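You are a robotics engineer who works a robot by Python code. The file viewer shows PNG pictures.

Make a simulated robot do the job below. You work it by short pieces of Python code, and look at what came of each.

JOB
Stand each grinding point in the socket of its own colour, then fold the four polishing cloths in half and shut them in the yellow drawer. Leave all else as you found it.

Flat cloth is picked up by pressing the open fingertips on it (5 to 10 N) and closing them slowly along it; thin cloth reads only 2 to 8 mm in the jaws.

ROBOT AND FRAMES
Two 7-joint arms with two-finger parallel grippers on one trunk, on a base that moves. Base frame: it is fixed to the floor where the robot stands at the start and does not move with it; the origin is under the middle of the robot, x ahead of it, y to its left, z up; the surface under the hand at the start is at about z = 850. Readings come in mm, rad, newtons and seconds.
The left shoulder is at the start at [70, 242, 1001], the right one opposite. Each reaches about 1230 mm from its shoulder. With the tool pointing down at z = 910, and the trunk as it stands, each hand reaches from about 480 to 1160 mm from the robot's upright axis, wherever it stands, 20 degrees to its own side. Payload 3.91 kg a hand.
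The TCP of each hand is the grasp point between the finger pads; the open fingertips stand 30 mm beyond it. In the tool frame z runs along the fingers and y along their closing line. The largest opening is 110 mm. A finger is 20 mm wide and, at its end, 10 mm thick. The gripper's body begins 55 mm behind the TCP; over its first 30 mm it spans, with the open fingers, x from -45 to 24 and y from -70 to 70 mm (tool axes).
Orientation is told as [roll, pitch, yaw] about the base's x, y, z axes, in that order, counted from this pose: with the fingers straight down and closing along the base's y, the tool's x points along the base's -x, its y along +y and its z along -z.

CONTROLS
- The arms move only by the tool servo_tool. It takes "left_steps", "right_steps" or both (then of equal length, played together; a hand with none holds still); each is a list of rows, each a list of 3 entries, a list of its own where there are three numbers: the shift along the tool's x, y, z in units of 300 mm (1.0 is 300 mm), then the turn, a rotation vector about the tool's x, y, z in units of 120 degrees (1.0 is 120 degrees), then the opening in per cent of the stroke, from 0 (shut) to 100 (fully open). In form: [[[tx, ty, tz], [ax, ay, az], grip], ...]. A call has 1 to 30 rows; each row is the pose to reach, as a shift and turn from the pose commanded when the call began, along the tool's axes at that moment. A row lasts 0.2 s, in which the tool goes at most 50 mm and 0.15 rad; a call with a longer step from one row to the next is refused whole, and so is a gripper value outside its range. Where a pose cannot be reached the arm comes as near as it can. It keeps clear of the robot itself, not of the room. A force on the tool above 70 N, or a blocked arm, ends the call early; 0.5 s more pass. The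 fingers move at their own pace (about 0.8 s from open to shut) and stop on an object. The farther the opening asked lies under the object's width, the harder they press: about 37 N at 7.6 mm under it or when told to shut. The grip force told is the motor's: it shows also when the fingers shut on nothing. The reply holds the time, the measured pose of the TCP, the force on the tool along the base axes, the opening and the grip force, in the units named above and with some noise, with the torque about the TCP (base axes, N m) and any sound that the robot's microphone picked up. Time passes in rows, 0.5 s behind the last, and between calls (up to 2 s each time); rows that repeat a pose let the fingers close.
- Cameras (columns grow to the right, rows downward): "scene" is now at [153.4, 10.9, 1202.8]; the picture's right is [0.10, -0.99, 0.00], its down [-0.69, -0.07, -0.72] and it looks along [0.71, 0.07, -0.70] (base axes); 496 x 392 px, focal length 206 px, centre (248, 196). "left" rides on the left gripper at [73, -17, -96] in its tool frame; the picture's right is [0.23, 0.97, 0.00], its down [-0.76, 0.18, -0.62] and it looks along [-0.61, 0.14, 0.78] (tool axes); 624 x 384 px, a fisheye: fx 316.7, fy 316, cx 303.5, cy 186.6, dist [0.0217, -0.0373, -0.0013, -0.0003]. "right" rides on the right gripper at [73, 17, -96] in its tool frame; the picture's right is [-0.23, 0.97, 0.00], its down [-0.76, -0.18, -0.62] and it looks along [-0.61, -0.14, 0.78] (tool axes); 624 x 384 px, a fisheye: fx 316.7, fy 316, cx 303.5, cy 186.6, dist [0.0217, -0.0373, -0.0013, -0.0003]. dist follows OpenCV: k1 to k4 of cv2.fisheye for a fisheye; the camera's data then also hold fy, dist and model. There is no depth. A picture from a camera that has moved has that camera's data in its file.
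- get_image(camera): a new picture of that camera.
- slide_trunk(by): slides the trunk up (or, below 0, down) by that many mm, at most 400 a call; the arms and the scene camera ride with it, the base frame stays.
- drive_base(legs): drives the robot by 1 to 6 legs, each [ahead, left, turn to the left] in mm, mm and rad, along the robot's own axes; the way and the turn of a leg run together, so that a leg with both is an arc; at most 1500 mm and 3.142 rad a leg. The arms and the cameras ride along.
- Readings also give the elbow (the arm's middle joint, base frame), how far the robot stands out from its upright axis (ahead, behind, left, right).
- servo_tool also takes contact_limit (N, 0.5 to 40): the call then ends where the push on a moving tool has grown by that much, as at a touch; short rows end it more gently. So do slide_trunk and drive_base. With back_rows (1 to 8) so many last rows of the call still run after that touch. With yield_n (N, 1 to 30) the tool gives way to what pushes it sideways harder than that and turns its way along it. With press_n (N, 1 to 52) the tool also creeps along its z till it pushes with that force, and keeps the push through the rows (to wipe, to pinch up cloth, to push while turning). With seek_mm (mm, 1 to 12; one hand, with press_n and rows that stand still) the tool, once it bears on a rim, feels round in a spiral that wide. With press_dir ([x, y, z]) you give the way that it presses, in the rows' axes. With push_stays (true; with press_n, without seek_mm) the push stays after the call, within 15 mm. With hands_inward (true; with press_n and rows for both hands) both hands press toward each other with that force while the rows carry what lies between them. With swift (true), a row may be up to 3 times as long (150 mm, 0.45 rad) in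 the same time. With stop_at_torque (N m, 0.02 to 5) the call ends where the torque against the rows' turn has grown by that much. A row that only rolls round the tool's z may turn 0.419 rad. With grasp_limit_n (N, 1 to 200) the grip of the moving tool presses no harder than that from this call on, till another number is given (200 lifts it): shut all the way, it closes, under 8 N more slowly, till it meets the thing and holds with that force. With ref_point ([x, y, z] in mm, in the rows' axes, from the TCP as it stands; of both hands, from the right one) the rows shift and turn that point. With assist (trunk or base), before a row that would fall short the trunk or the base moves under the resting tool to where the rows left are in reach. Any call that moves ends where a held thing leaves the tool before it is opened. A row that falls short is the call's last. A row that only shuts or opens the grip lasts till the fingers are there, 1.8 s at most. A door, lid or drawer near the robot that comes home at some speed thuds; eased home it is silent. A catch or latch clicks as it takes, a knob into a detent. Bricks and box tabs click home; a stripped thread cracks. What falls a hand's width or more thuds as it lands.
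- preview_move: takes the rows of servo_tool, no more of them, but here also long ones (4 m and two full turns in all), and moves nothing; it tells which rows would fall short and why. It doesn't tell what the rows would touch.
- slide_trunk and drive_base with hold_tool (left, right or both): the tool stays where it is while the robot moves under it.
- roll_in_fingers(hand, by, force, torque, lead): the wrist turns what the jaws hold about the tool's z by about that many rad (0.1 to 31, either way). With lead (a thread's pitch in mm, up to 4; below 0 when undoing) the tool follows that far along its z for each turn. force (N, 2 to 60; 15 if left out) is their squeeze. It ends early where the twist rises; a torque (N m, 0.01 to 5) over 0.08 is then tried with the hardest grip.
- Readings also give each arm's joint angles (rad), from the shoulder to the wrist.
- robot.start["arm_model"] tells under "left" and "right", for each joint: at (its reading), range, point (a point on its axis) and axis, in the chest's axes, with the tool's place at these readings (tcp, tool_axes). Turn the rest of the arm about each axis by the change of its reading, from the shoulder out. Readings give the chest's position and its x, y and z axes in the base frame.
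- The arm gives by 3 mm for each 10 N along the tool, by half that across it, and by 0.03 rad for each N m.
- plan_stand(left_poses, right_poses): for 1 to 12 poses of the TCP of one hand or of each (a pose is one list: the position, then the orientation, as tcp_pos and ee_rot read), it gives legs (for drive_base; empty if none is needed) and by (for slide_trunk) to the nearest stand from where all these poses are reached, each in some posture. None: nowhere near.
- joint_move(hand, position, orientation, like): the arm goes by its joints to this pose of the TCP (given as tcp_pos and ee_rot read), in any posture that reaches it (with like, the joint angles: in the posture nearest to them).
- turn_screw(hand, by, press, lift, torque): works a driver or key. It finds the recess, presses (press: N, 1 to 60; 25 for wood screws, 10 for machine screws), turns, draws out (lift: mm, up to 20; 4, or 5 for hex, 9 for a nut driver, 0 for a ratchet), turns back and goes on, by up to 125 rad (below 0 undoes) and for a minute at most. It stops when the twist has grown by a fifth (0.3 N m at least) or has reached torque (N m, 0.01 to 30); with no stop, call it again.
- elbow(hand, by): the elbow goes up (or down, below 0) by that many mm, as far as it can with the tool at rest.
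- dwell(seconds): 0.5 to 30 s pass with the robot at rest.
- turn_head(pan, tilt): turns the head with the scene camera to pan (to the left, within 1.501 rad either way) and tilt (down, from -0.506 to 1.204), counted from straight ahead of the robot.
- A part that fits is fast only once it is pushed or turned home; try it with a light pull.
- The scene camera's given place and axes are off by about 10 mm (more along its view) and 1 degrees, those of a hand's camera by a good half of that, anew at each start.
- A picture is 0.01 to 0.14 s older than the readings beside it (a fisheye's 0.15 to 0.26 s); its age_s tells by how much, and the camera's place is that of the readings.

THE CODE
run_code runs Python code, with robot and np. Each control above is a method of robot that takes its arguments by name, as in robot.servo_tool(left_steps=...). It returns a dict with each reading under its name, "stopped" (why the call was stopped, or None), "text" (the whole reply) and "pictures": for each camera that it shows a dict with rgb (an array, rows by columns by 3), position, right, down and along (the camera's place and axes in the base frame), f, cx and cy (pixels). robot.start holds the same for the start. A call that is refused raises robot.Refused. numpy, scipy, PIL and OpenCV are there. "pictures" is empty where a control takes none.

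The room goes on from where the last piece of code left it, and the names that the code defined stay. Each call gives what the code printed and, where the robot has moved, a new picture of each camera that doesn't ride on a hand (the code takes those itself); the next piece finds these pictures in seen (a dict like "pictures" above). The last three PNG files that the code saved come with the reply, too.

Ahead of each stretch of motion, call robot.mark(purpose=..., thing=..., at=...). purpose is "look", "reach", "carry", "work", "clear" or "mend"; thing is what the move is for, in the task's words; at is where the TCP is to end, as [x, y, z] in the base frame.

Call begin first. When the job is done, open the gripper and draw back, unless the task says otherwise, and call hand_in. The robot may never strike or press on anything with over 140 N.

Request:
begin()

```text
The code runs in /workdir/runs/start0.
t: 0.0
left_tcp_pos: [656.8, 348.7, 951.5]
left_ee_rot: [-0.002, 0.0, 0.002]
left_contact_force: [0.0, 0.0, 0.0]
left_torque: [0.0, 0.0, 0.0]
left_gripper_width: 110.0
left_gripper_force: 0.1
left_joint angles: [1.843, 1.141, -1.595, 2.049, 1.768, -1.71, 0.922]
left_elbow: [320.0, 719.0, 1069.0]
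right_tcp_pos: [718.5, -174.9, 985.4]
right_ee_rot: [-0.002, 0.002, 0.0]
right_contact_force: [0.0, 0.0, 0.0]
right_torque: [0.0, 0.0, 0.0]
right_gripper_width: 110.0
right_gripper_force: 0.1
right_joint angles: [1.826, 0.798, -1.541, 1.897, -1.34, 1.709, -2.023]
right_elbow: [461.0, -604.0, 1103.0]
trunk travel left (down, up): [-446.0, 494.0]
robot x, y, heading: [-1.4, 1.9, -0.007]
stands out: [780.0, 270.0, 800.0, 680.0]
chest position: [8.8, 1.2, 999.9]
chest axes: [[1.0, -0.0001, -0.0088], [0.0001, 1.0, -0.0012], [0.0088, 0.0012, 1.0]]
head pan, tilt: [0.103, 0.763]
at 0 s; pictures: scene
```

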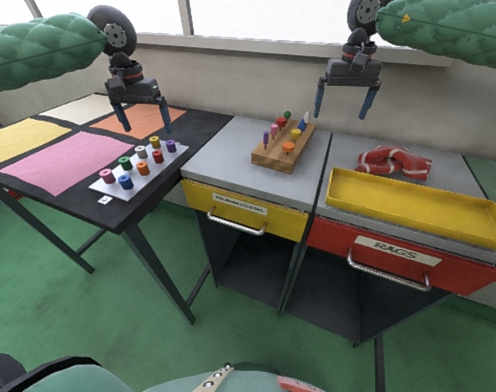

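```python
from PIL import Image
import cv2, json
print(robot.start.keys())
for k,v in robot.start.items():
    if k not in('pictures','text'): print(k, v)
def save(p,name,scale=2):
    im=Image.fromarray(p['rgb']); im=im.resize((int(im.width*scale),int(im.height*scale)),Image.LANCZOS); im.save(name)
P={}
for c,s in (('scene',3),('left',2),('right',2)):
    r=robot.get_image(camera=c)
    p=r['pictures'][c]; P[c]=p
    print({k:v for k,v in p.items() if k!='rgb'})
    save(p,c+'.png',s)
```

```text
dict_keys(['stopped', 'text', 't', 'left_tcp_pos', 'left_ee_rot', 'left_contact_force', 'left_torque', 'left_gripper_width', 'left_gripper_force', 'left_joint angles', 'left_elbow', 'right_tcp_pos', 'right_ee_rot', 'right_contact_force', 'right_torque', 'right_gripper_width', 'right_gripper_force', 'right_joint angles', 'right_elbow', 'trunk travel left (down, up)', 'robot x, y, heading', 'stands out', 'chest position', 'chest axes', 'head pan, tilt', 'pictures', 'arm_model'])
stopped None
t 0.0
left_tcp_pos [656.8, 348.7, 951.5]
left_ee_rot [-0.002, 0.0, 0.002]
left_contact_force [0.0, 0.0, 0.0]
left_torque [0.0, 0.0, 0.0]
left_gripper_width 110.0
left_gripper_force 0.1
left_joint angles [1.843, 1.141, -1.595, 2.049, 1.768, -1.71, 0.922]
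left_elbow [320.0, 719.0, 1069.0]
right_tcp_pos [718.5, -174.9, 985.4]
right_ee_rot [-0.002, 0.002, 0.0]
right_contact_force [0.0, 0.0, 0.0]
right_torque [0.0, 0.0, 0.0]
right_gripper_width 110.0
right_gripper_force 0.1
right_joint angles [1.826, 0.798, -1.541, 1.897, -1.34, 1.709, -2.023]
right_elbow [461.0, -604.0, 1103.0]
trunk travel left (down, up) [-446.0, 494.0]
robot x, y, heading [-1.4, 1.9, -0.007]
stands out [780.0, 270.0, 800.0, 680.0]
chest position [8.8, 1.2, 999.9]
chest axes [[1.0, -0.0001, -0.0088], [0.0001, 1.0, -0.0012], [0.0088, 0.0012, 1.0]]
head pan, tilt [0.103, 0.763]
arm_model {'left': {'at': [1.8422, 1.14075, -1.59558, 2.04971, 1.76732, -1.70955, 0.92223], 'range': [[-1.15192, 2.96706], [-0.40143, 2.56563], [-2.56563, 2.56563], [0.03491, 2.51327], [-2.86234, 2.86234], [-2.00713, 2.00713], [-3.00197, 3.00197]], 'point': [[61.1, 154.7, 1.5], [61.1, 241.3, 1.6], [126.1, 388.8, 20.4], [310.5, 717.3, 72.9], [434.0, 614.1, 104.3], [636.4, 346.3, 154.5], [637.4, 346.4, 99.5]], 'axis': [[0.0, -1.0, -0.0012], [-0.2767, -0.0011, 0.961], [-0.4007, -0.9088, -0.1164], [0.255, 0.0114, -0.9669], [-0.5964, 0.7889, -0.148], [-0.7963, -0.6048, -0.0152], [-0.018, -0.0014, 0.9998]], 'slides': [False, False, False, False, False, False, False], 'tcp': [639.9, 346.6, -35.4], 'tool_axes': [[-0.9998, -0.001, -0.018], [-0.001, 1.0, 0.0014], [0.018, 0.0014, -0.9998]]}, 'right': {'at': [1.82527, 0.79796, -1.542, 1.8977, -1.33971, 1.70938, -2.02284], 'range': [[-1.15192, 2.96706], [-0.40143, 2.56563], [-2.56563, 2.56563], [0.03491, 2.51327], [-2.86234, 2.86234], [-2.00713, 2.00713], [-3.00197, 3.00197]], 'point': [[61.1, -157.0, 1.1], [61.1, -243.7, 1.0], [170.5, -359.8, 30.4], [451.1, -605.0, 106.8], [551.7, -479.6, 139.0], [697.9, -177.2, 188.4], [698.8, -177.2, 133.4]],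 'axis': [[0.0, -1.0, -0.0012], [0.2604, 0.0011, -0.9655], [0.6741, -0.7161, 0.181], [-0.2802, -0.0213, 0.9597], [0.4307, 0.8907, 0.1455], [-0.8993, 0.4371, -0.0142], [0.016, 0.0006, -0.9999]], 'slides': [False, False, False, False, False, False, False], 'tcp': [701.0, -177.1, -1.6], 'tool_axes': [[-0.9999, 0.0003, -0.016], [0.0003, 1.0, 0.0006], [0.016, 0.0006, -0.9999]]}}
{'position': array([ 153.4,   10.9, 1202.8]), 'right': array([ 1.025e-01, -9.947e-01,  2.000e-04]), 'down': array([-0.694 , -0.0717, -0.7164]), 'along': array([ 0.7126,  0.0733, -0.6977]), 'f': 205.8, 'cx': 248.0, 'cy': 196.0, 'age_s': 0.027}
{'position': array([ 583.9,  330.8, 1047.1]), 'right': array([-2.291e-01,  9.734e-01, -2.000e-04]), 'down': array([0.7623, 0.1795, 0.622 ]), 'along': array([ 0.6054,  0.1423, -0.7831]), 'f': 316.7, 'cx': 303.5, 'cy': 186.6, 'fy': 316.0, 'dist': array([ 0.0217, -0.0373, -0.0013, -0.0003]), 'model': 'fisheye', 'age_s': 0.189}
{'position': array([ 645.9, -157.6, 1081.3]), 'right': array([ 0.2265,  0.9741, -0.002 ]), 'down': array([ 0.7638, -0.1764,  0.6208]), 'along': array([ 0.6043, -0.1421, -0.7839]), 'f': 316.7, 'cx': 303.5, 'cy': 186.6, 'fy': 316.0, 'dist': array([ 0.0217, -0.0373, -0.0013, -0.0003]), 'model': 'fisheye', 'age_s': 0.183}
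at 0 s; pictures: scene.png, left.png, right.png
```

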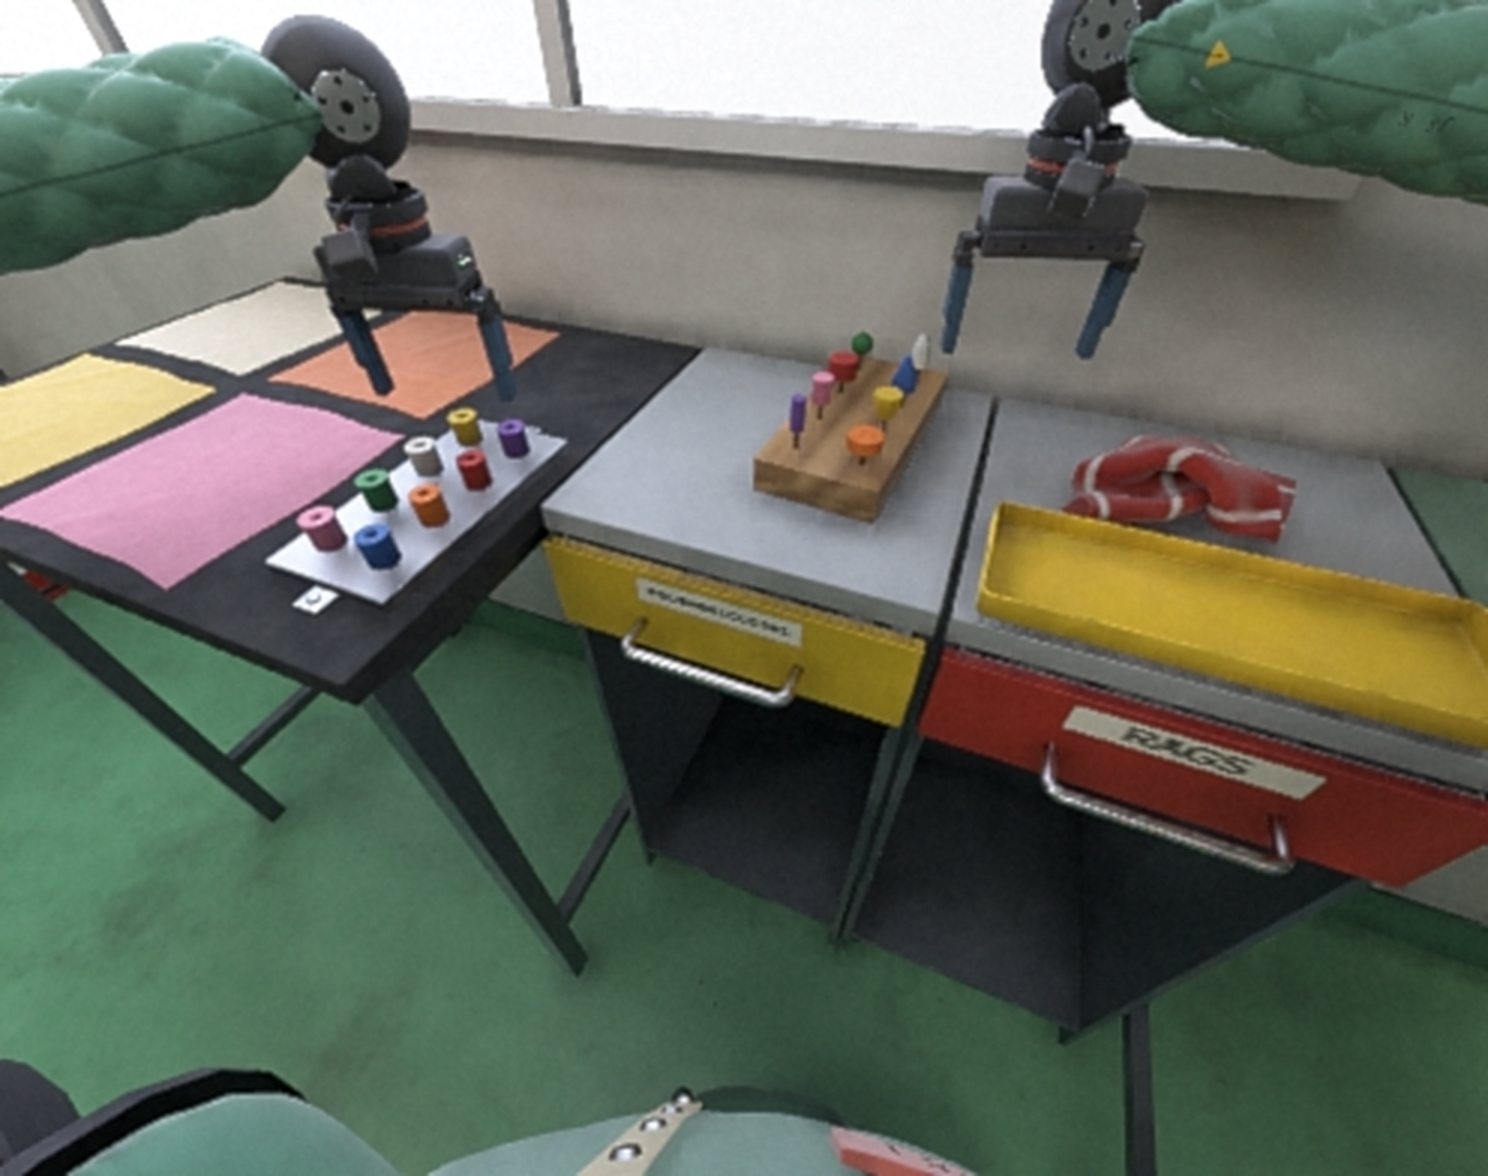

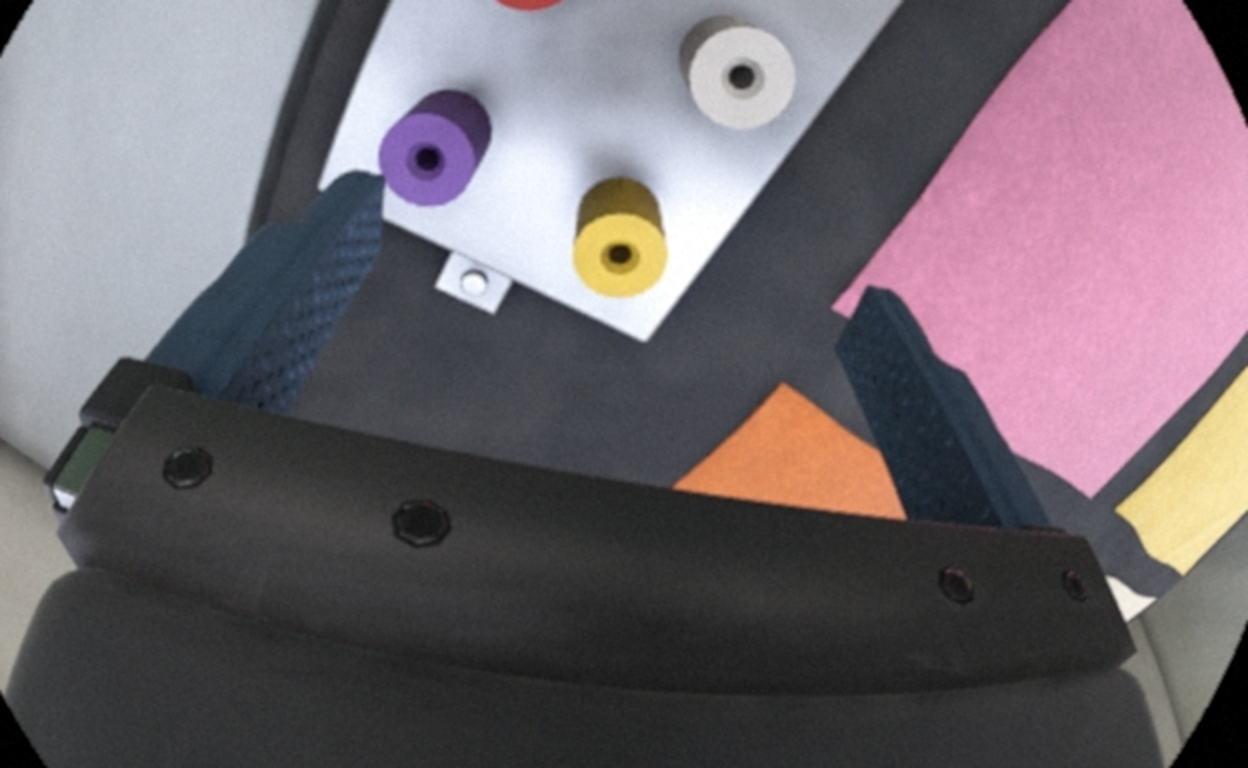

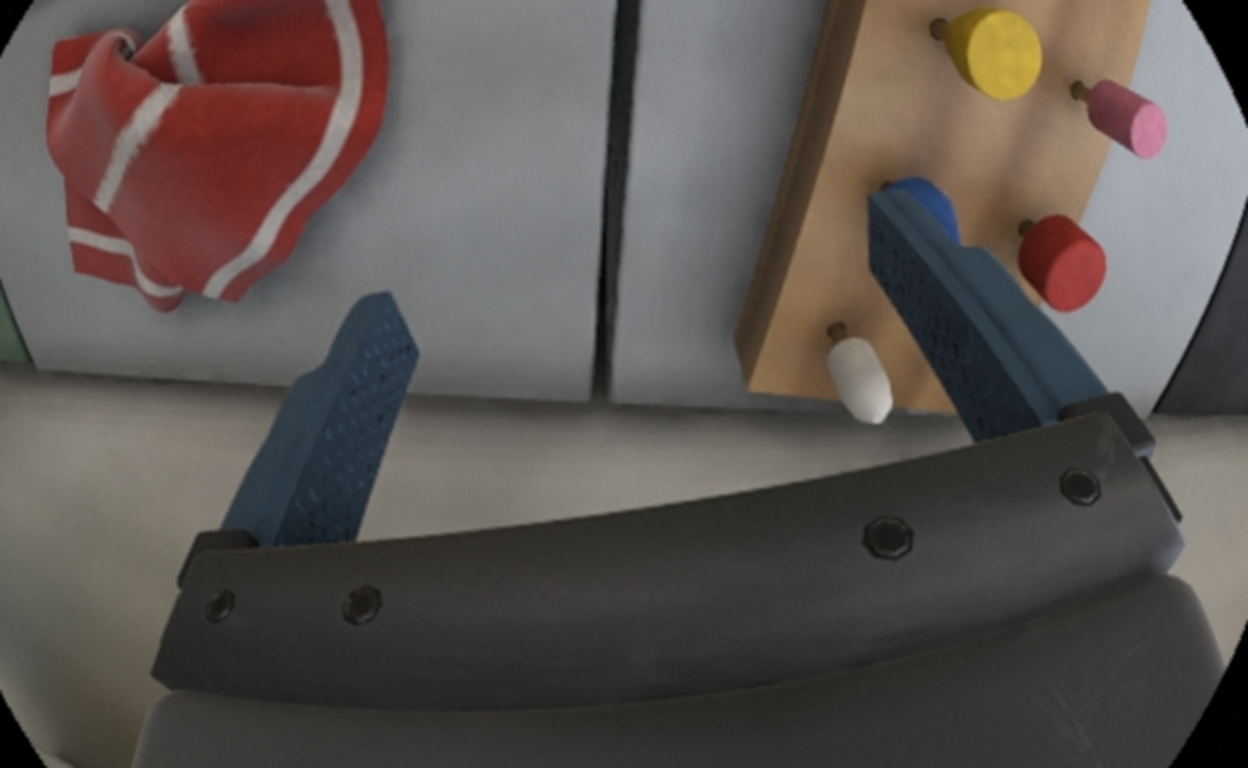

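```python
from scipy.spatial.transform import Rotation as Rot
from PIL import ImageDraw
def ray(p,u,v):
    if p.get('model')=='fisheye':
        x=(u-p['cx'])/p['f']; y=(v-p['cy'])/p['fy']; rd=np.hypot(x,y); k=p['dist']; th=rd
        for _ in range(20):
            t2=th*th
            th-= (th*(1+k[0]*t2+k[1]*t2**2+k[2]*t2**3+k[3]*t2**4)-rd)/(1+3*k[0]*t2+5*k[1]*t2**2+7*k[2]*t2**3+9*k[3]*t2**4)
        s=np.sin(th)/max(rd,1e-9); d=np.array([x*s,y*s,np.cos(th)])
    else:
        d=np.array([(u-p['cx'])/p['f'],(v-p['cy'])/p['f'],1.]); 
    w=d[0]*p['right']+d[1]*p['down']+d[2]*p['along']
    return w/np.linalg.norm(w)
def proj(p,X):
    X=np.asarray(X,float); d=X-p['position']
    x,y,z=d@p['right'],d@p['down'],d@p['along']
    if p.get('model')=='fisheye':
        r=np.hypot(x,y); th=np.arctan2(r,z); k=p['dist']; t2=th*th
        rd=th*(1+k[0]*t2+k[1]*t2**2+k[2]*t2**3+k[3]*t2**4)
        r=np.maximum(r,1e-9)
        return np.stack([p['cx']+p['f']*rd*x/r,p['cy']+p['fy']*rd*y/r],-1)
    return np.stack([p['cx']+p['f']*x/z,p['cy']+p['f']*y/z],-1)
def onz(p,u,v,z):
    d=ray(p,u,v); return p['position']+d*(z-p['position'][2])/d[2]
def tri(obs):
    A=np.zeros((3,3));b=np.zeros(3)
    for p,u,v in obs:
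        d=ray(p,u,v);M=np.eye(3)-np.outer(d,d);A+=M;b+=M@p['position']
    X=np.linalg.solve(A,b)
    return X,[np.round(proj(p,X)-[u,v],1) for p,u,v in obs]
def shot(c,n=4):
    ps=[robot.get_image(camera=c)['pictures'][c] for _ in range(n)]
    p=dict(ps[-1]); p['rgb']=np.mean([q['rgb'].astype(float) for q in ps],0).round().astype(np.uint8)
    return p
def crop(p,box,name,scale=6,marks=(),grid=20):
    x0,y0,x1,y1=box
    im=Image.fromarray(p['rgb']).crop(box).resize(((x1-x0)*scale,(y1-y0)*scale),Image.BICUBIC)
    d=ImageDraw.Draw(im)
    if grid:
        for x in range(-(-x0//grid)*grid,x1,grid):
            X=(x-x0+.5)*scale; d.line([X,0,X,8],fill=(255,0,0)); d.text((X+2,8),str(x),fill=(255,0,0))
        for y in range(-(-y0//grid)*grid,y1,grid):
            Y=(y-y0+.5)*scale; d.line([0,Y,8,Y],fill=(255,0,0)); d.text((10,Y-5),str(y),fill=(255,0,0))
    for m in marks:
        X=(m[0]-x0+.5)*scale;Y=(m[1]-y0+.5)*scale
        d.line([X-5,Y,X+5,Y],fill=(0,255,255));d.line([X,Y-5,X,Y+5],fill=(0,255,255))
    im.save(name)
def ortho(p,x0,x1,y0,y1,z,name=None,s=1.5,grid=50,marks=()):
    # top view: picture up = +x, left = +y
    xs=np.arange(x1,x0,-1/s); ys=np.arange(y1,y0,-1/s)
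    G=np.stack(np.meshgrid(xs,ys,indexing='ij')+(np.full((len(xs),len(ys)),float(z)),),-1) if isinstance(np.meshgrid(xs,ys),tuple) else np.stack(np.meshgrid(xs,ys,indexing='ij')+[np.full((len(xs),len(ys)),float(z))],-1)
    uv=proj(p,G).astype(np.float32)
    out=cv2.remap(p['rgb'],uv[...,0],uv[...,1],cv2.INTER_CUBIC)
    out[((G-p['position'])@p['along'])<=0]=0
    if name:
        im=Image.fromarray(out); d=ImageDraw.Draw(im)
        for x in range(-(-int(x0)//grid)*grid,int(x1),grid):
            Y=(x1-x)*s; d.line([0,Y,10,Y],fill=(255,0,0)); d.text((12,Y-5),str(x),fill=(255,0,0))
            for y in range(-(-int(y0)//grid)*grid,int(y1),grid):
                X=(y1-y)*s; d.ellipse([X-1,Y-1,X+1,Y+1],fill=(255,0,0))
        for y in range(-(-int(y0)//grid)*grid,int(y1),grid):
            X=(y1-y)*s; d.line([X,0,X,10],fill=(255,0,0)); d.text((X+2,10),str(y),fill=(255,0,0))
        for m in marks:
            X=(y1-m[1])*s;Y=(x1-m[0])*s
            d.line([X-6,Y,X+6,Y],fill=(0,255,255));d.line([X,Y-6,X,Y+6],fill=(0,255,255))
        im.save(name)
    return out
S0=shot('scene',8);L0=shot('left',6);R0=shot('right',6)
crop(S0,(230,95,340,185),'a.png',10,grid=10)
crop(S0,(80,125,200,215),'b.png',10,grid=10)
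ortho(S0,250,1300,-600,1200,850,'c.png',s=0.8,grid=100)
```

```text
at 0 s; pictures: a.png, b.png, c.png
```

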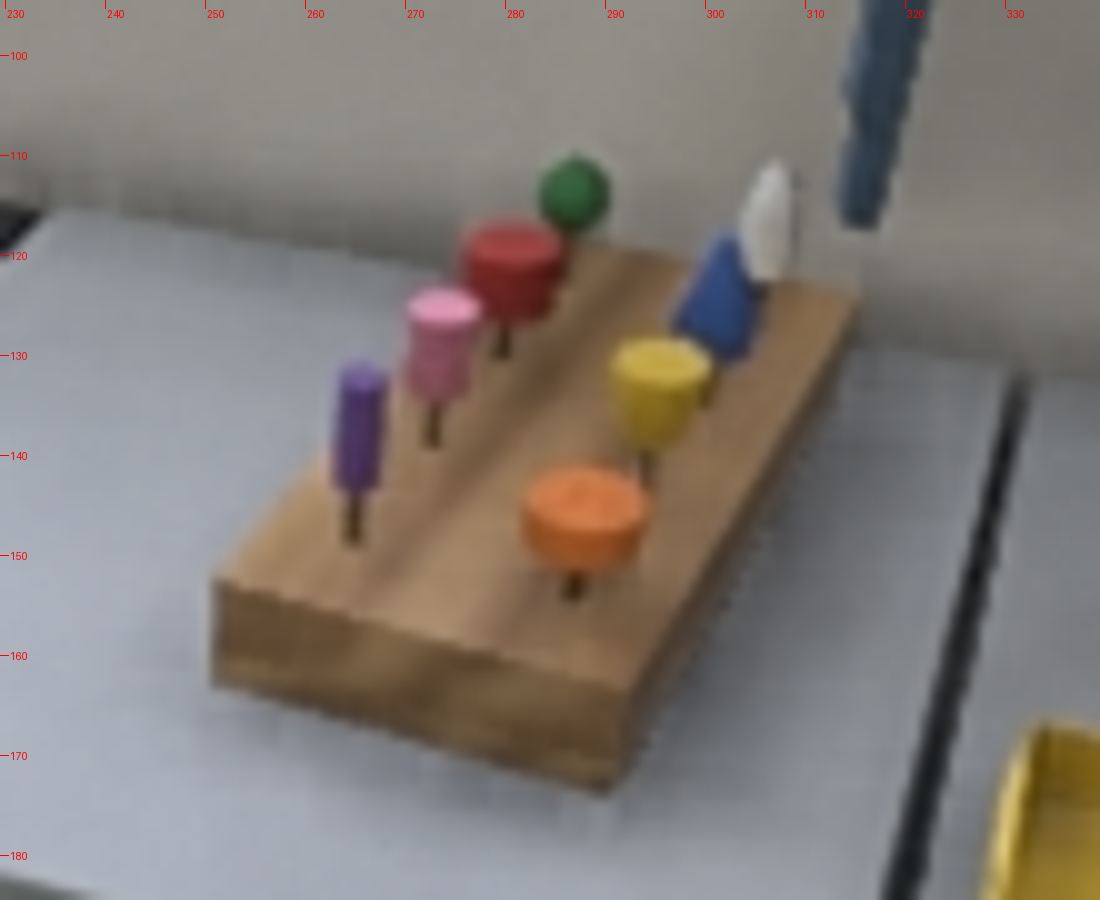

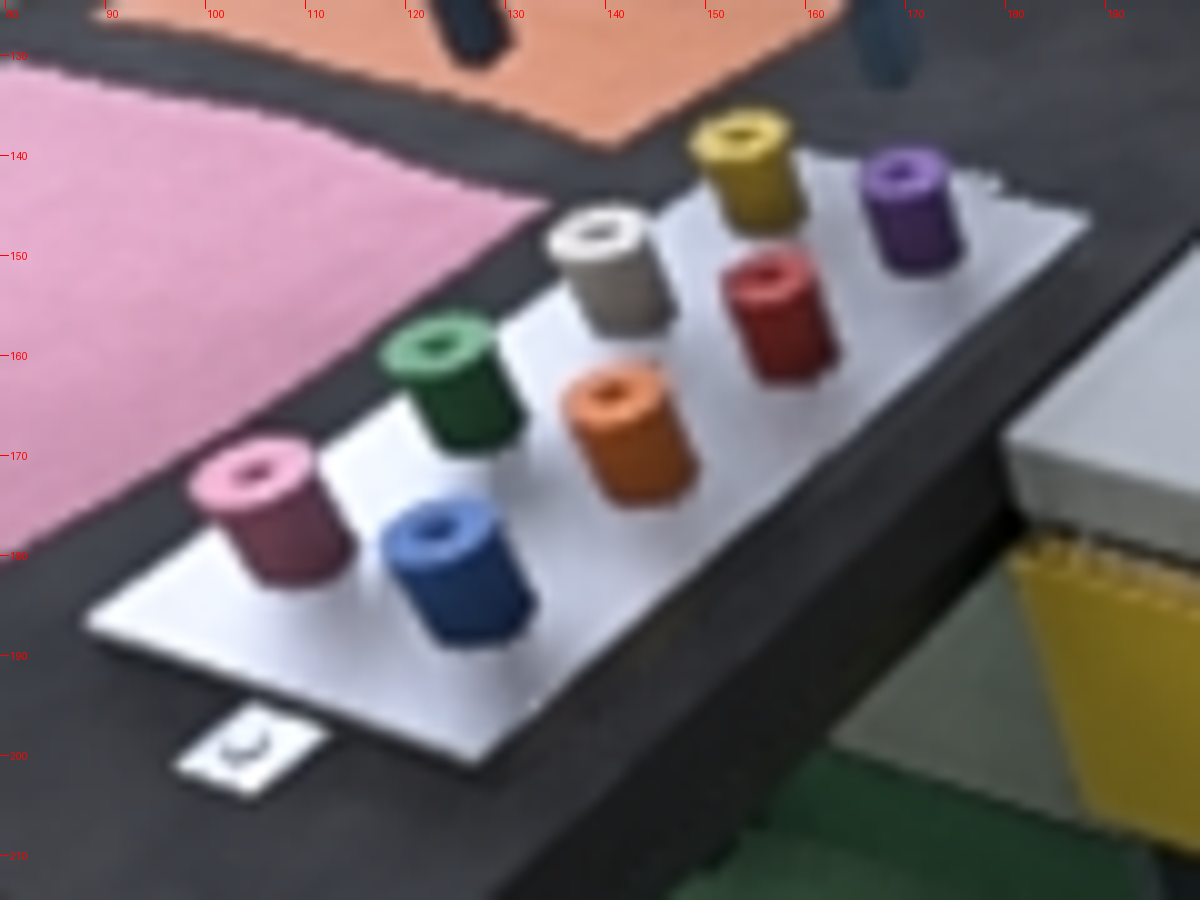

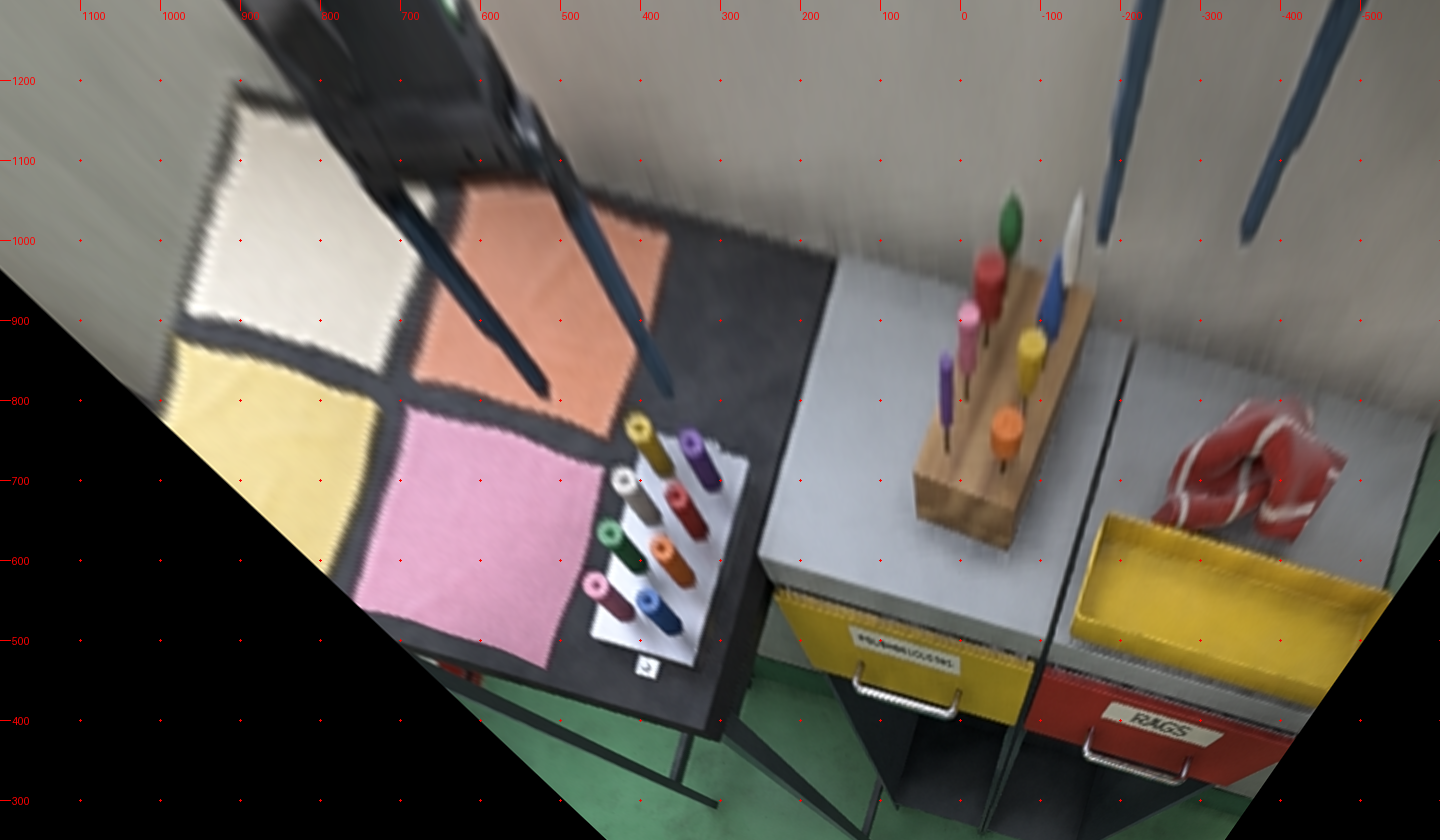

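```python
crop(L0,(150,0,420,180),'a.png',5)
crop(R0,(360,0,600,230),'b.png',5)
for n,l,s in (('purple',(213,79.5),(169.2,141.8)),('yellow',(309.7,127.5),(153.4,137.9)),('white',(371,38.5),(139.1,147.7)),('pinkcorner',(416,153.5),(134.5,144.5)),('orangecorner',(391.5,191),(140,139.5)),('plate',(159,93),(188,146))):
    print(n,tri([(L0,*l),(S0,*s)]))
for n,l,s in (('yellow',(502,26.5),(295.5,130.5)),('pink',(574,66),(273.7,125.3)),('red',(535,135),(280.7,119)),('white',(438,207),(306.8,110.5)),('pinkhole',(539.5,45),(272.6,138.7)),('redhole',(513,114),(279.5,130)),('blockcorner',(374,194.5),(315.5,123.5))):
    print(n,tri([(R0,*l),(S0,*s)]))
```

```text
purple (array([647.73774333, 292.73454893, 902.42296663]), [array([-13.8,  10. ]), array([-2.4,  1.9])])
yellow (array([660.93249949, 344.74883906, 906.41750548]), [array([-14.2,   7.3]), array([-2.6,  1.2])])
white (array([607.56562606, 359.98523266, 908.4414915 ]), [array([-14.6,   3.6]), array([-2.7,  0.3])])
pinkcorner (array([674.19724141, 421.09788378, 876.58875492]), [array([-10.4,   1.3]), array([-2.6,  0.1])])
orangecorner (array([711.51184215, 421.72059079, 871.90668149]), [array([-7.1,  1.9]), array([-1.8,  0.3])])
plate (array([674.19727212, 251.73132972, 874.19600569]), [array([-10.7,   9.7]), array([-2. ,  2.3])])
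yellow (array([680.8589372 , -64.92806726, 941.82349992]), [array([5.2, 2.8]), array([0.7, 0.8])])
pink (array([704.68016669,  -6.17267029, 941.30064325]), [array([4.4, 3.6]), array([0.6, 1.1])])
red (array([754.7917979 , -27.57129079, 936.52777753]), [array([6.3, 5.2]), array([0.9, 1.7])])
white (array([ 781.13765879, -103.65454496,  954.66683836]), [array([7.7, 5.4]), array([1.1, 1.5])])
pinkhole (array([703.53700724,  -6.23354753, 901.96263223]), [array([3.2, 2.1]), array([0.5, 0.8])])
redhole (array([755.39954163, -26.95989804, 903.39036796]), [array([4.1, 2.9]), array([0.7, 1. ])])
blockcorner (array([ 796.03329922, -139.16019869,  912.48870408]), [array([3.3, 1.4]), array([0.6, 0.5])])
at 0 s; pictures: a.png, b.png
```

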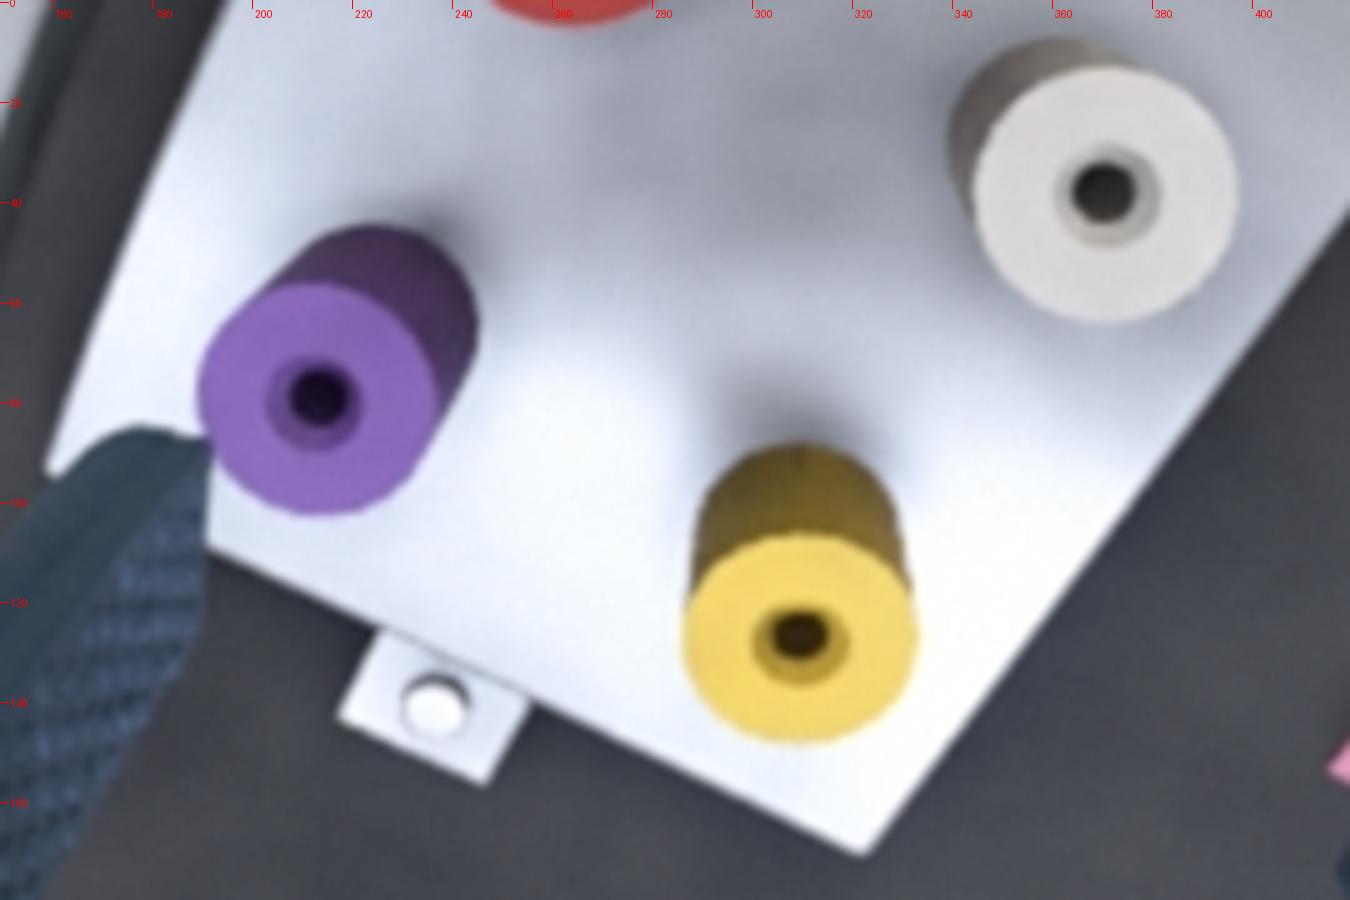

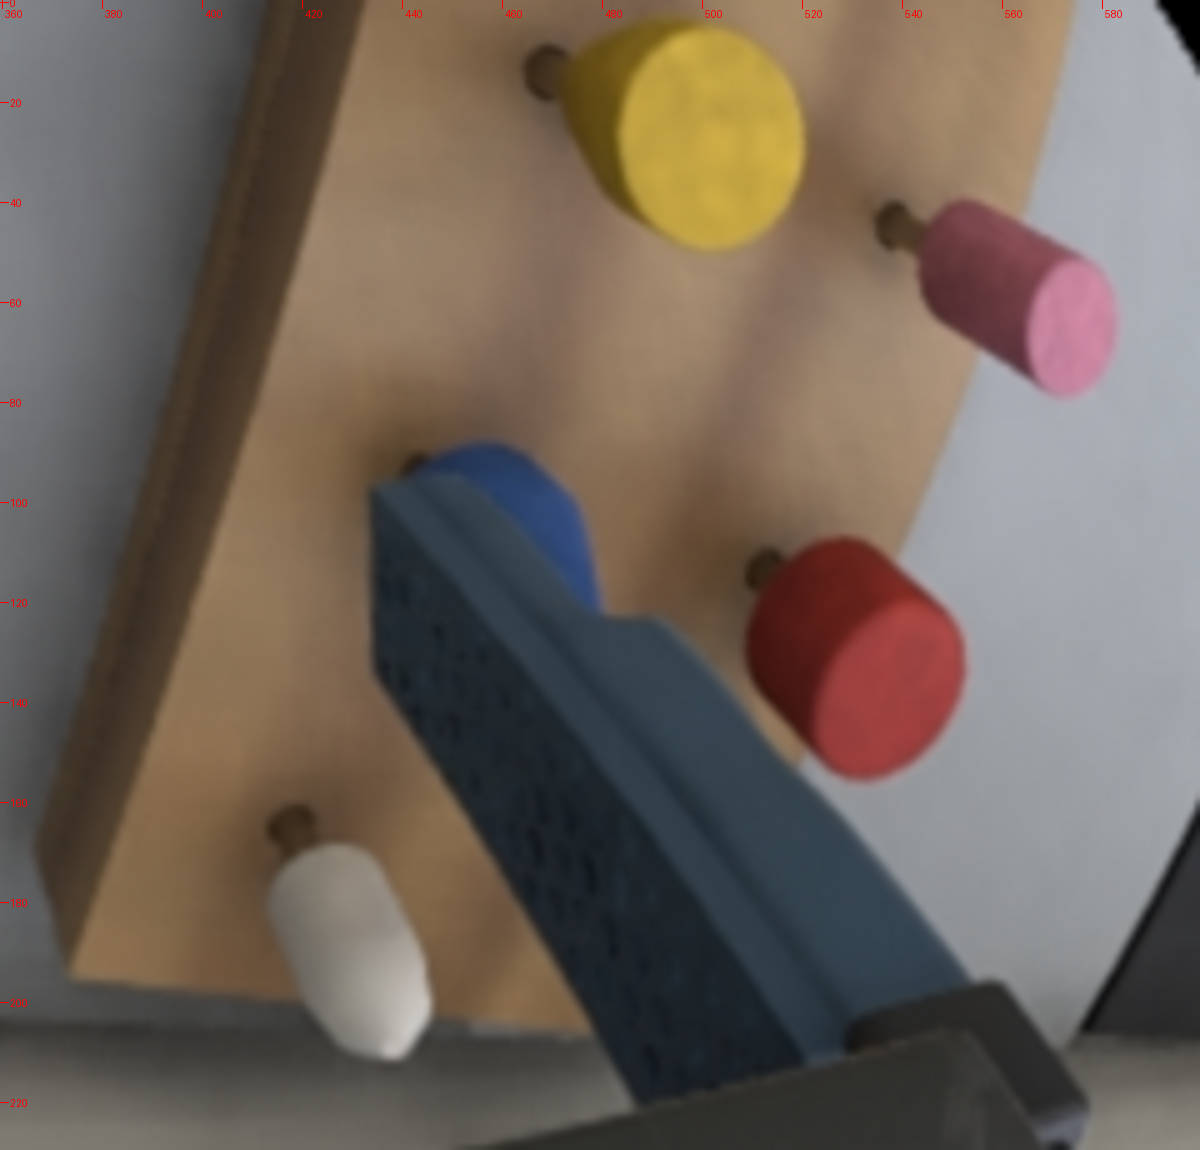

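```python
R_DOWN=np.diag([-1.,1,-1])
def Rof(rpy): return Rot.from_euler('xyz',rpy).as_matrix()@R_DOWN
def rpyof(R): return Rot.from_matrix(R@R_DOWN.T).as_euler('xyz')
st=robot.get_image(camera='scene')
print(st.keys())
def tips(r,h):
    R=Rof(r[h+'_ee_rot']);T=np.array(r[h+'_tcp_pos']);w=r[h+'_gripper_width']/2
    return np.array([T+R@[x,s*(w+t),30] for s in(-1,1) for x in(-10,10) for t in (0,10)])
r0=robot.start
crop(S0,(95,70,190,145),'a.png',12,marks=proj(S0,tips(r0,'left')),grid=10)
crop(S0,(300,50,395,130),'b.png',12,marks=proj(S0,tips(r0,'right')),grid=10)
crop(L0,(100,40,520,260),'c1.png',3,marks=proj(L0,tips(r0,'left')))
crop(R0,(100,40,520,260),'c2.png',3,marks=proj(R0,tips(r0,'right')))
Image.fromarray(np.vstack([np.array(Image.open('c1.png')),np.array(Image.open('c2.png'))])).save('c.png')
for f in('a.png','b.png','c.png'): Image.open(f).save('_'+f)
print(proj(S0,tips(r0,'left')),proj(S0,tips(r0,'right')))
```

```text
dict_keys(['stopped', 'text', 'taken', 'pictures'])
[[167.25231087 134.13518271]
 [170.66807958 134.30083008]
 [164.5003011  137.60909028]
 [167.99826559 137.7833783 ]
 [130.23793565 132.3401742 ]
 [126.92299968 132.17941671]
 [126.60937908 135.72115401]
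 [123.21720515 135.55213706]] [[356.78320586 121.4179972 ]
 [360.5574003  121.57563808]
 [358.83907544 124.66222243]
 [362.71411885 124.82836757]
 [315.91661131 119.7110778 ]
 [312.25951628 119.55832794]
 [316.8975468  122.86395069]
 [313.14577837 122.70309105]]
at 0 s; pictures: _a.png, _b.png, _c.png
```

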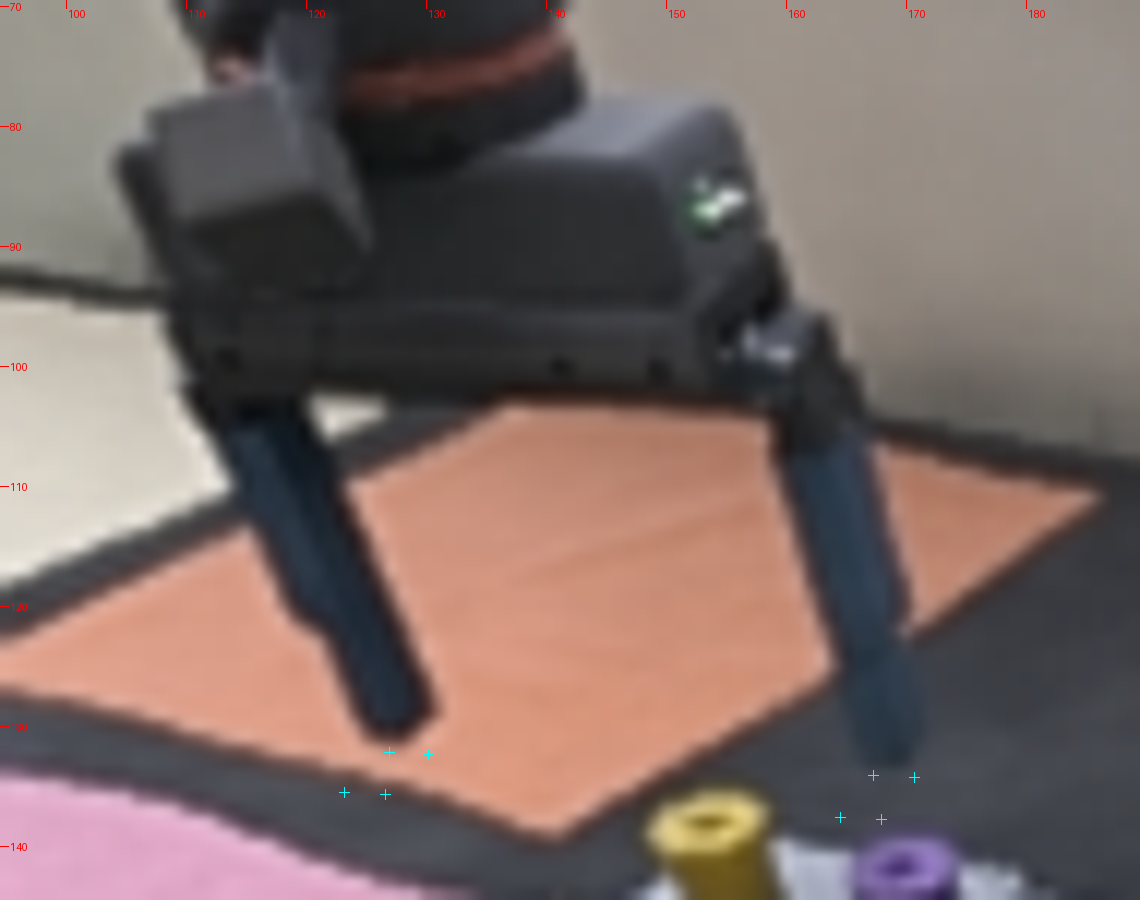

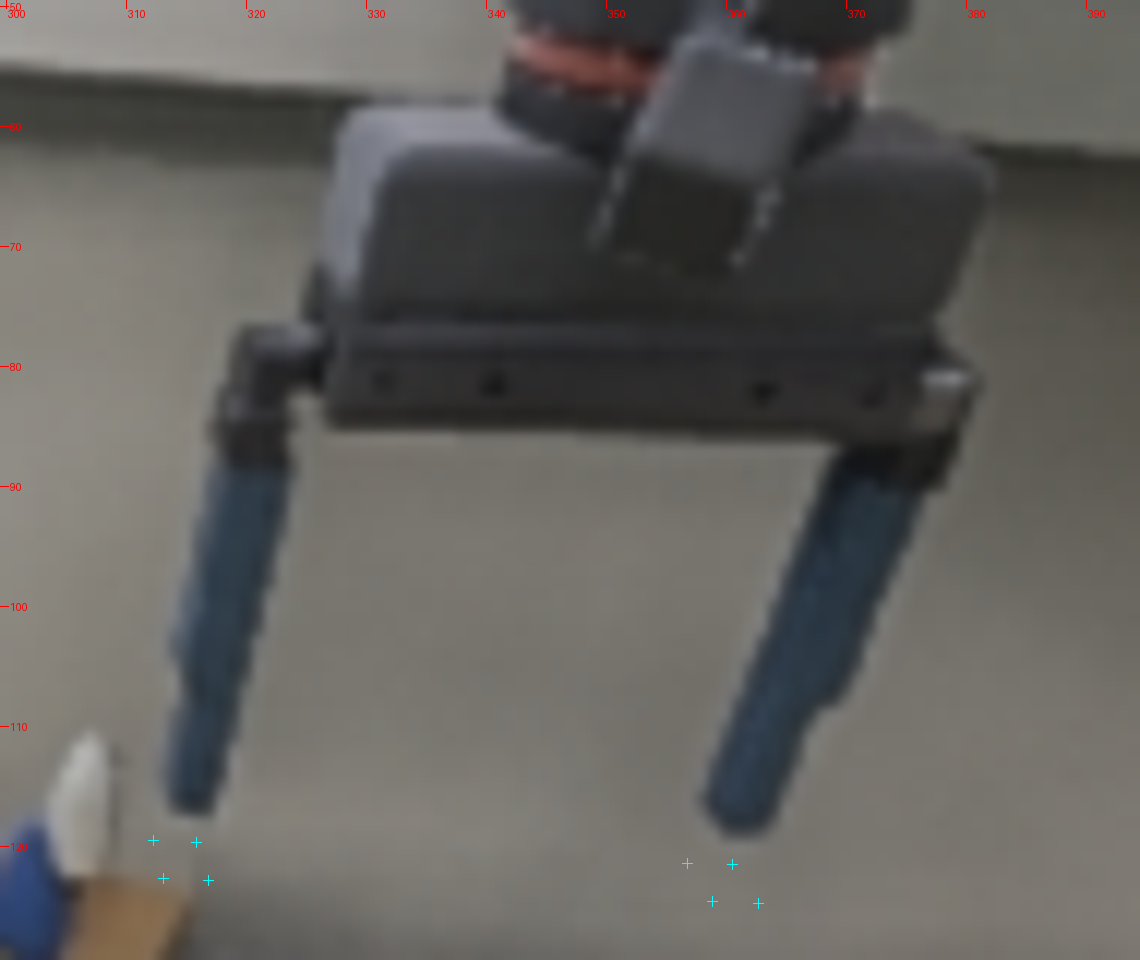

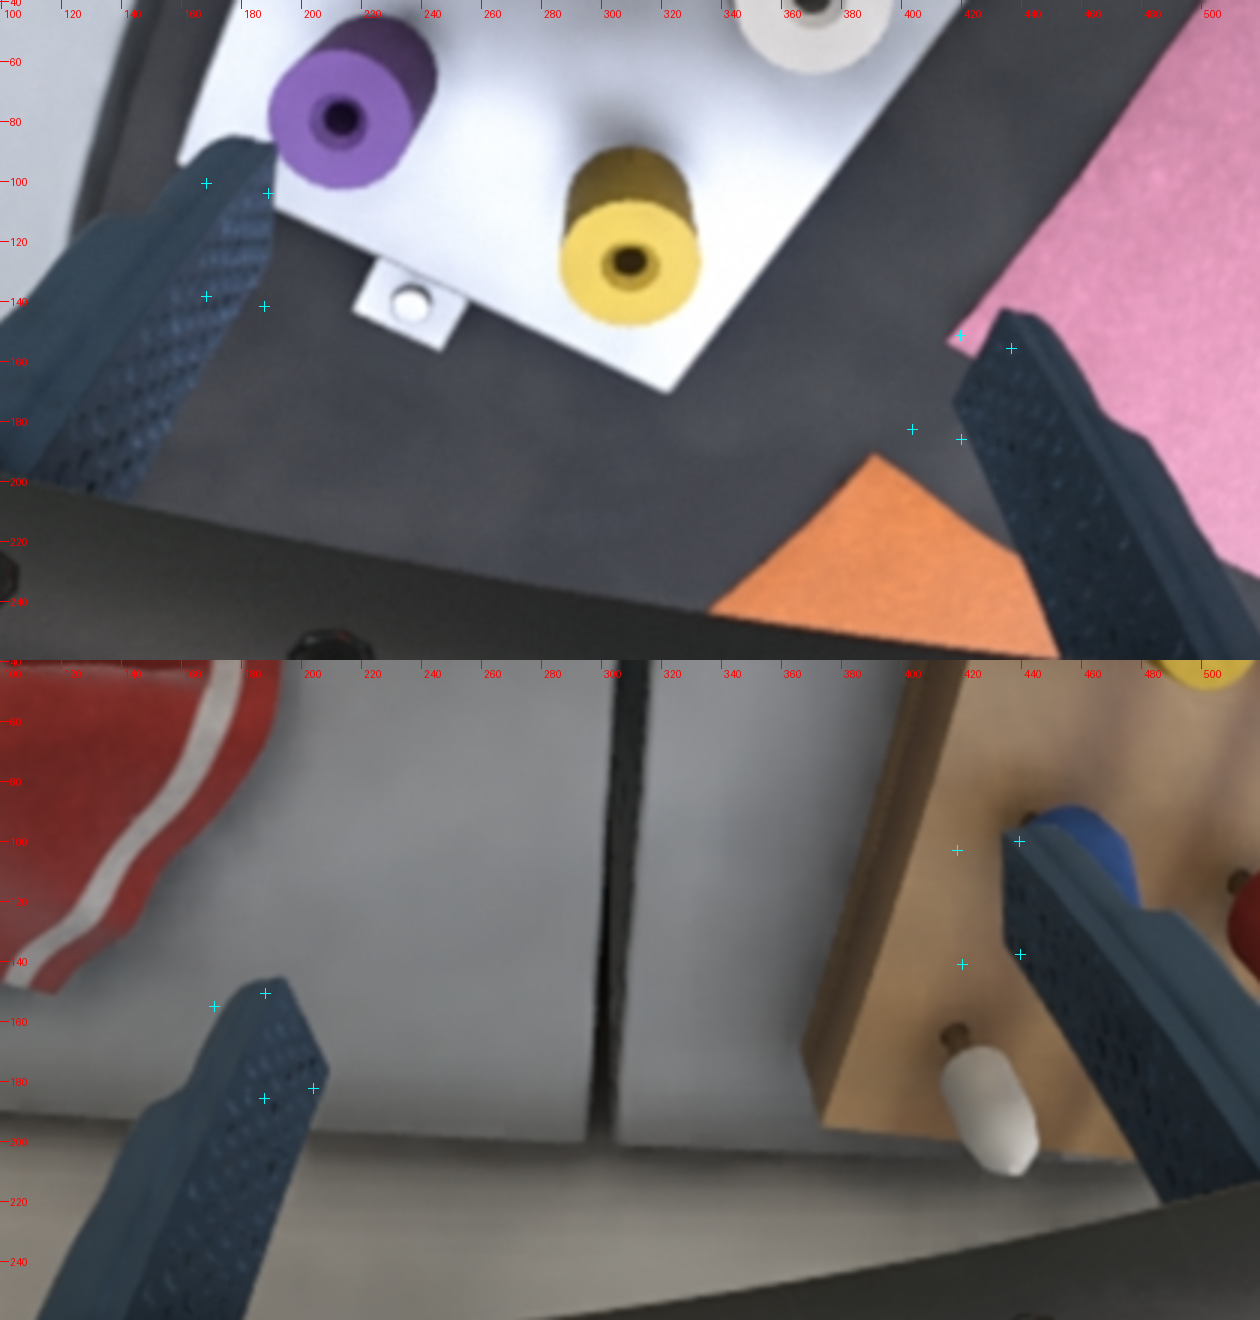

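```python
def bright(p,g=0.55):
    q=dict(p); q['rgb']=(255*(p['rgb']/255.)**g).astype(np.uint8); return q
def tiles(items,name,half=20,scale=8,cols=4):
    ims=[]
    for p,u,v in items:
        u0=int(round(u));v0=int(round(v))
        crop(p,(u0-half,v0-half,u0+half,v0+half),'/tmp/t.png',scale,marks=[(u,v)],grid=10); ims.append(np.array(Image.open('/tmp/t.png')))
    while len(ims)%cols: ims.append(ims[0]*0)
    Image.fromarray(np.vstack([np.hstack(ims[i:i+cols]) for i in range(0,len(ims),cols)])).save(name)
Lb,Rb=bright(L0),bright(R0)
tiles([(Lb,93.5,233),(Lb,210,261),(Lb,477.5,292),(Lb,536.5,292),(Lb,191.5,87.5),(Lb,190,125),(Lb,434,143),(Lb,417.5,174),
       (Rb,110,302.5),(Rb,180.5,302),(Rb,444,268.5),(Rb,539.5,243),(Rb,194.5,146),(Rb,209.5,176.5),(Rb,434,97),(Rb,434.5,134)],'a.png')
```

```text
at 0 s; pictures: t.png, a.png
```

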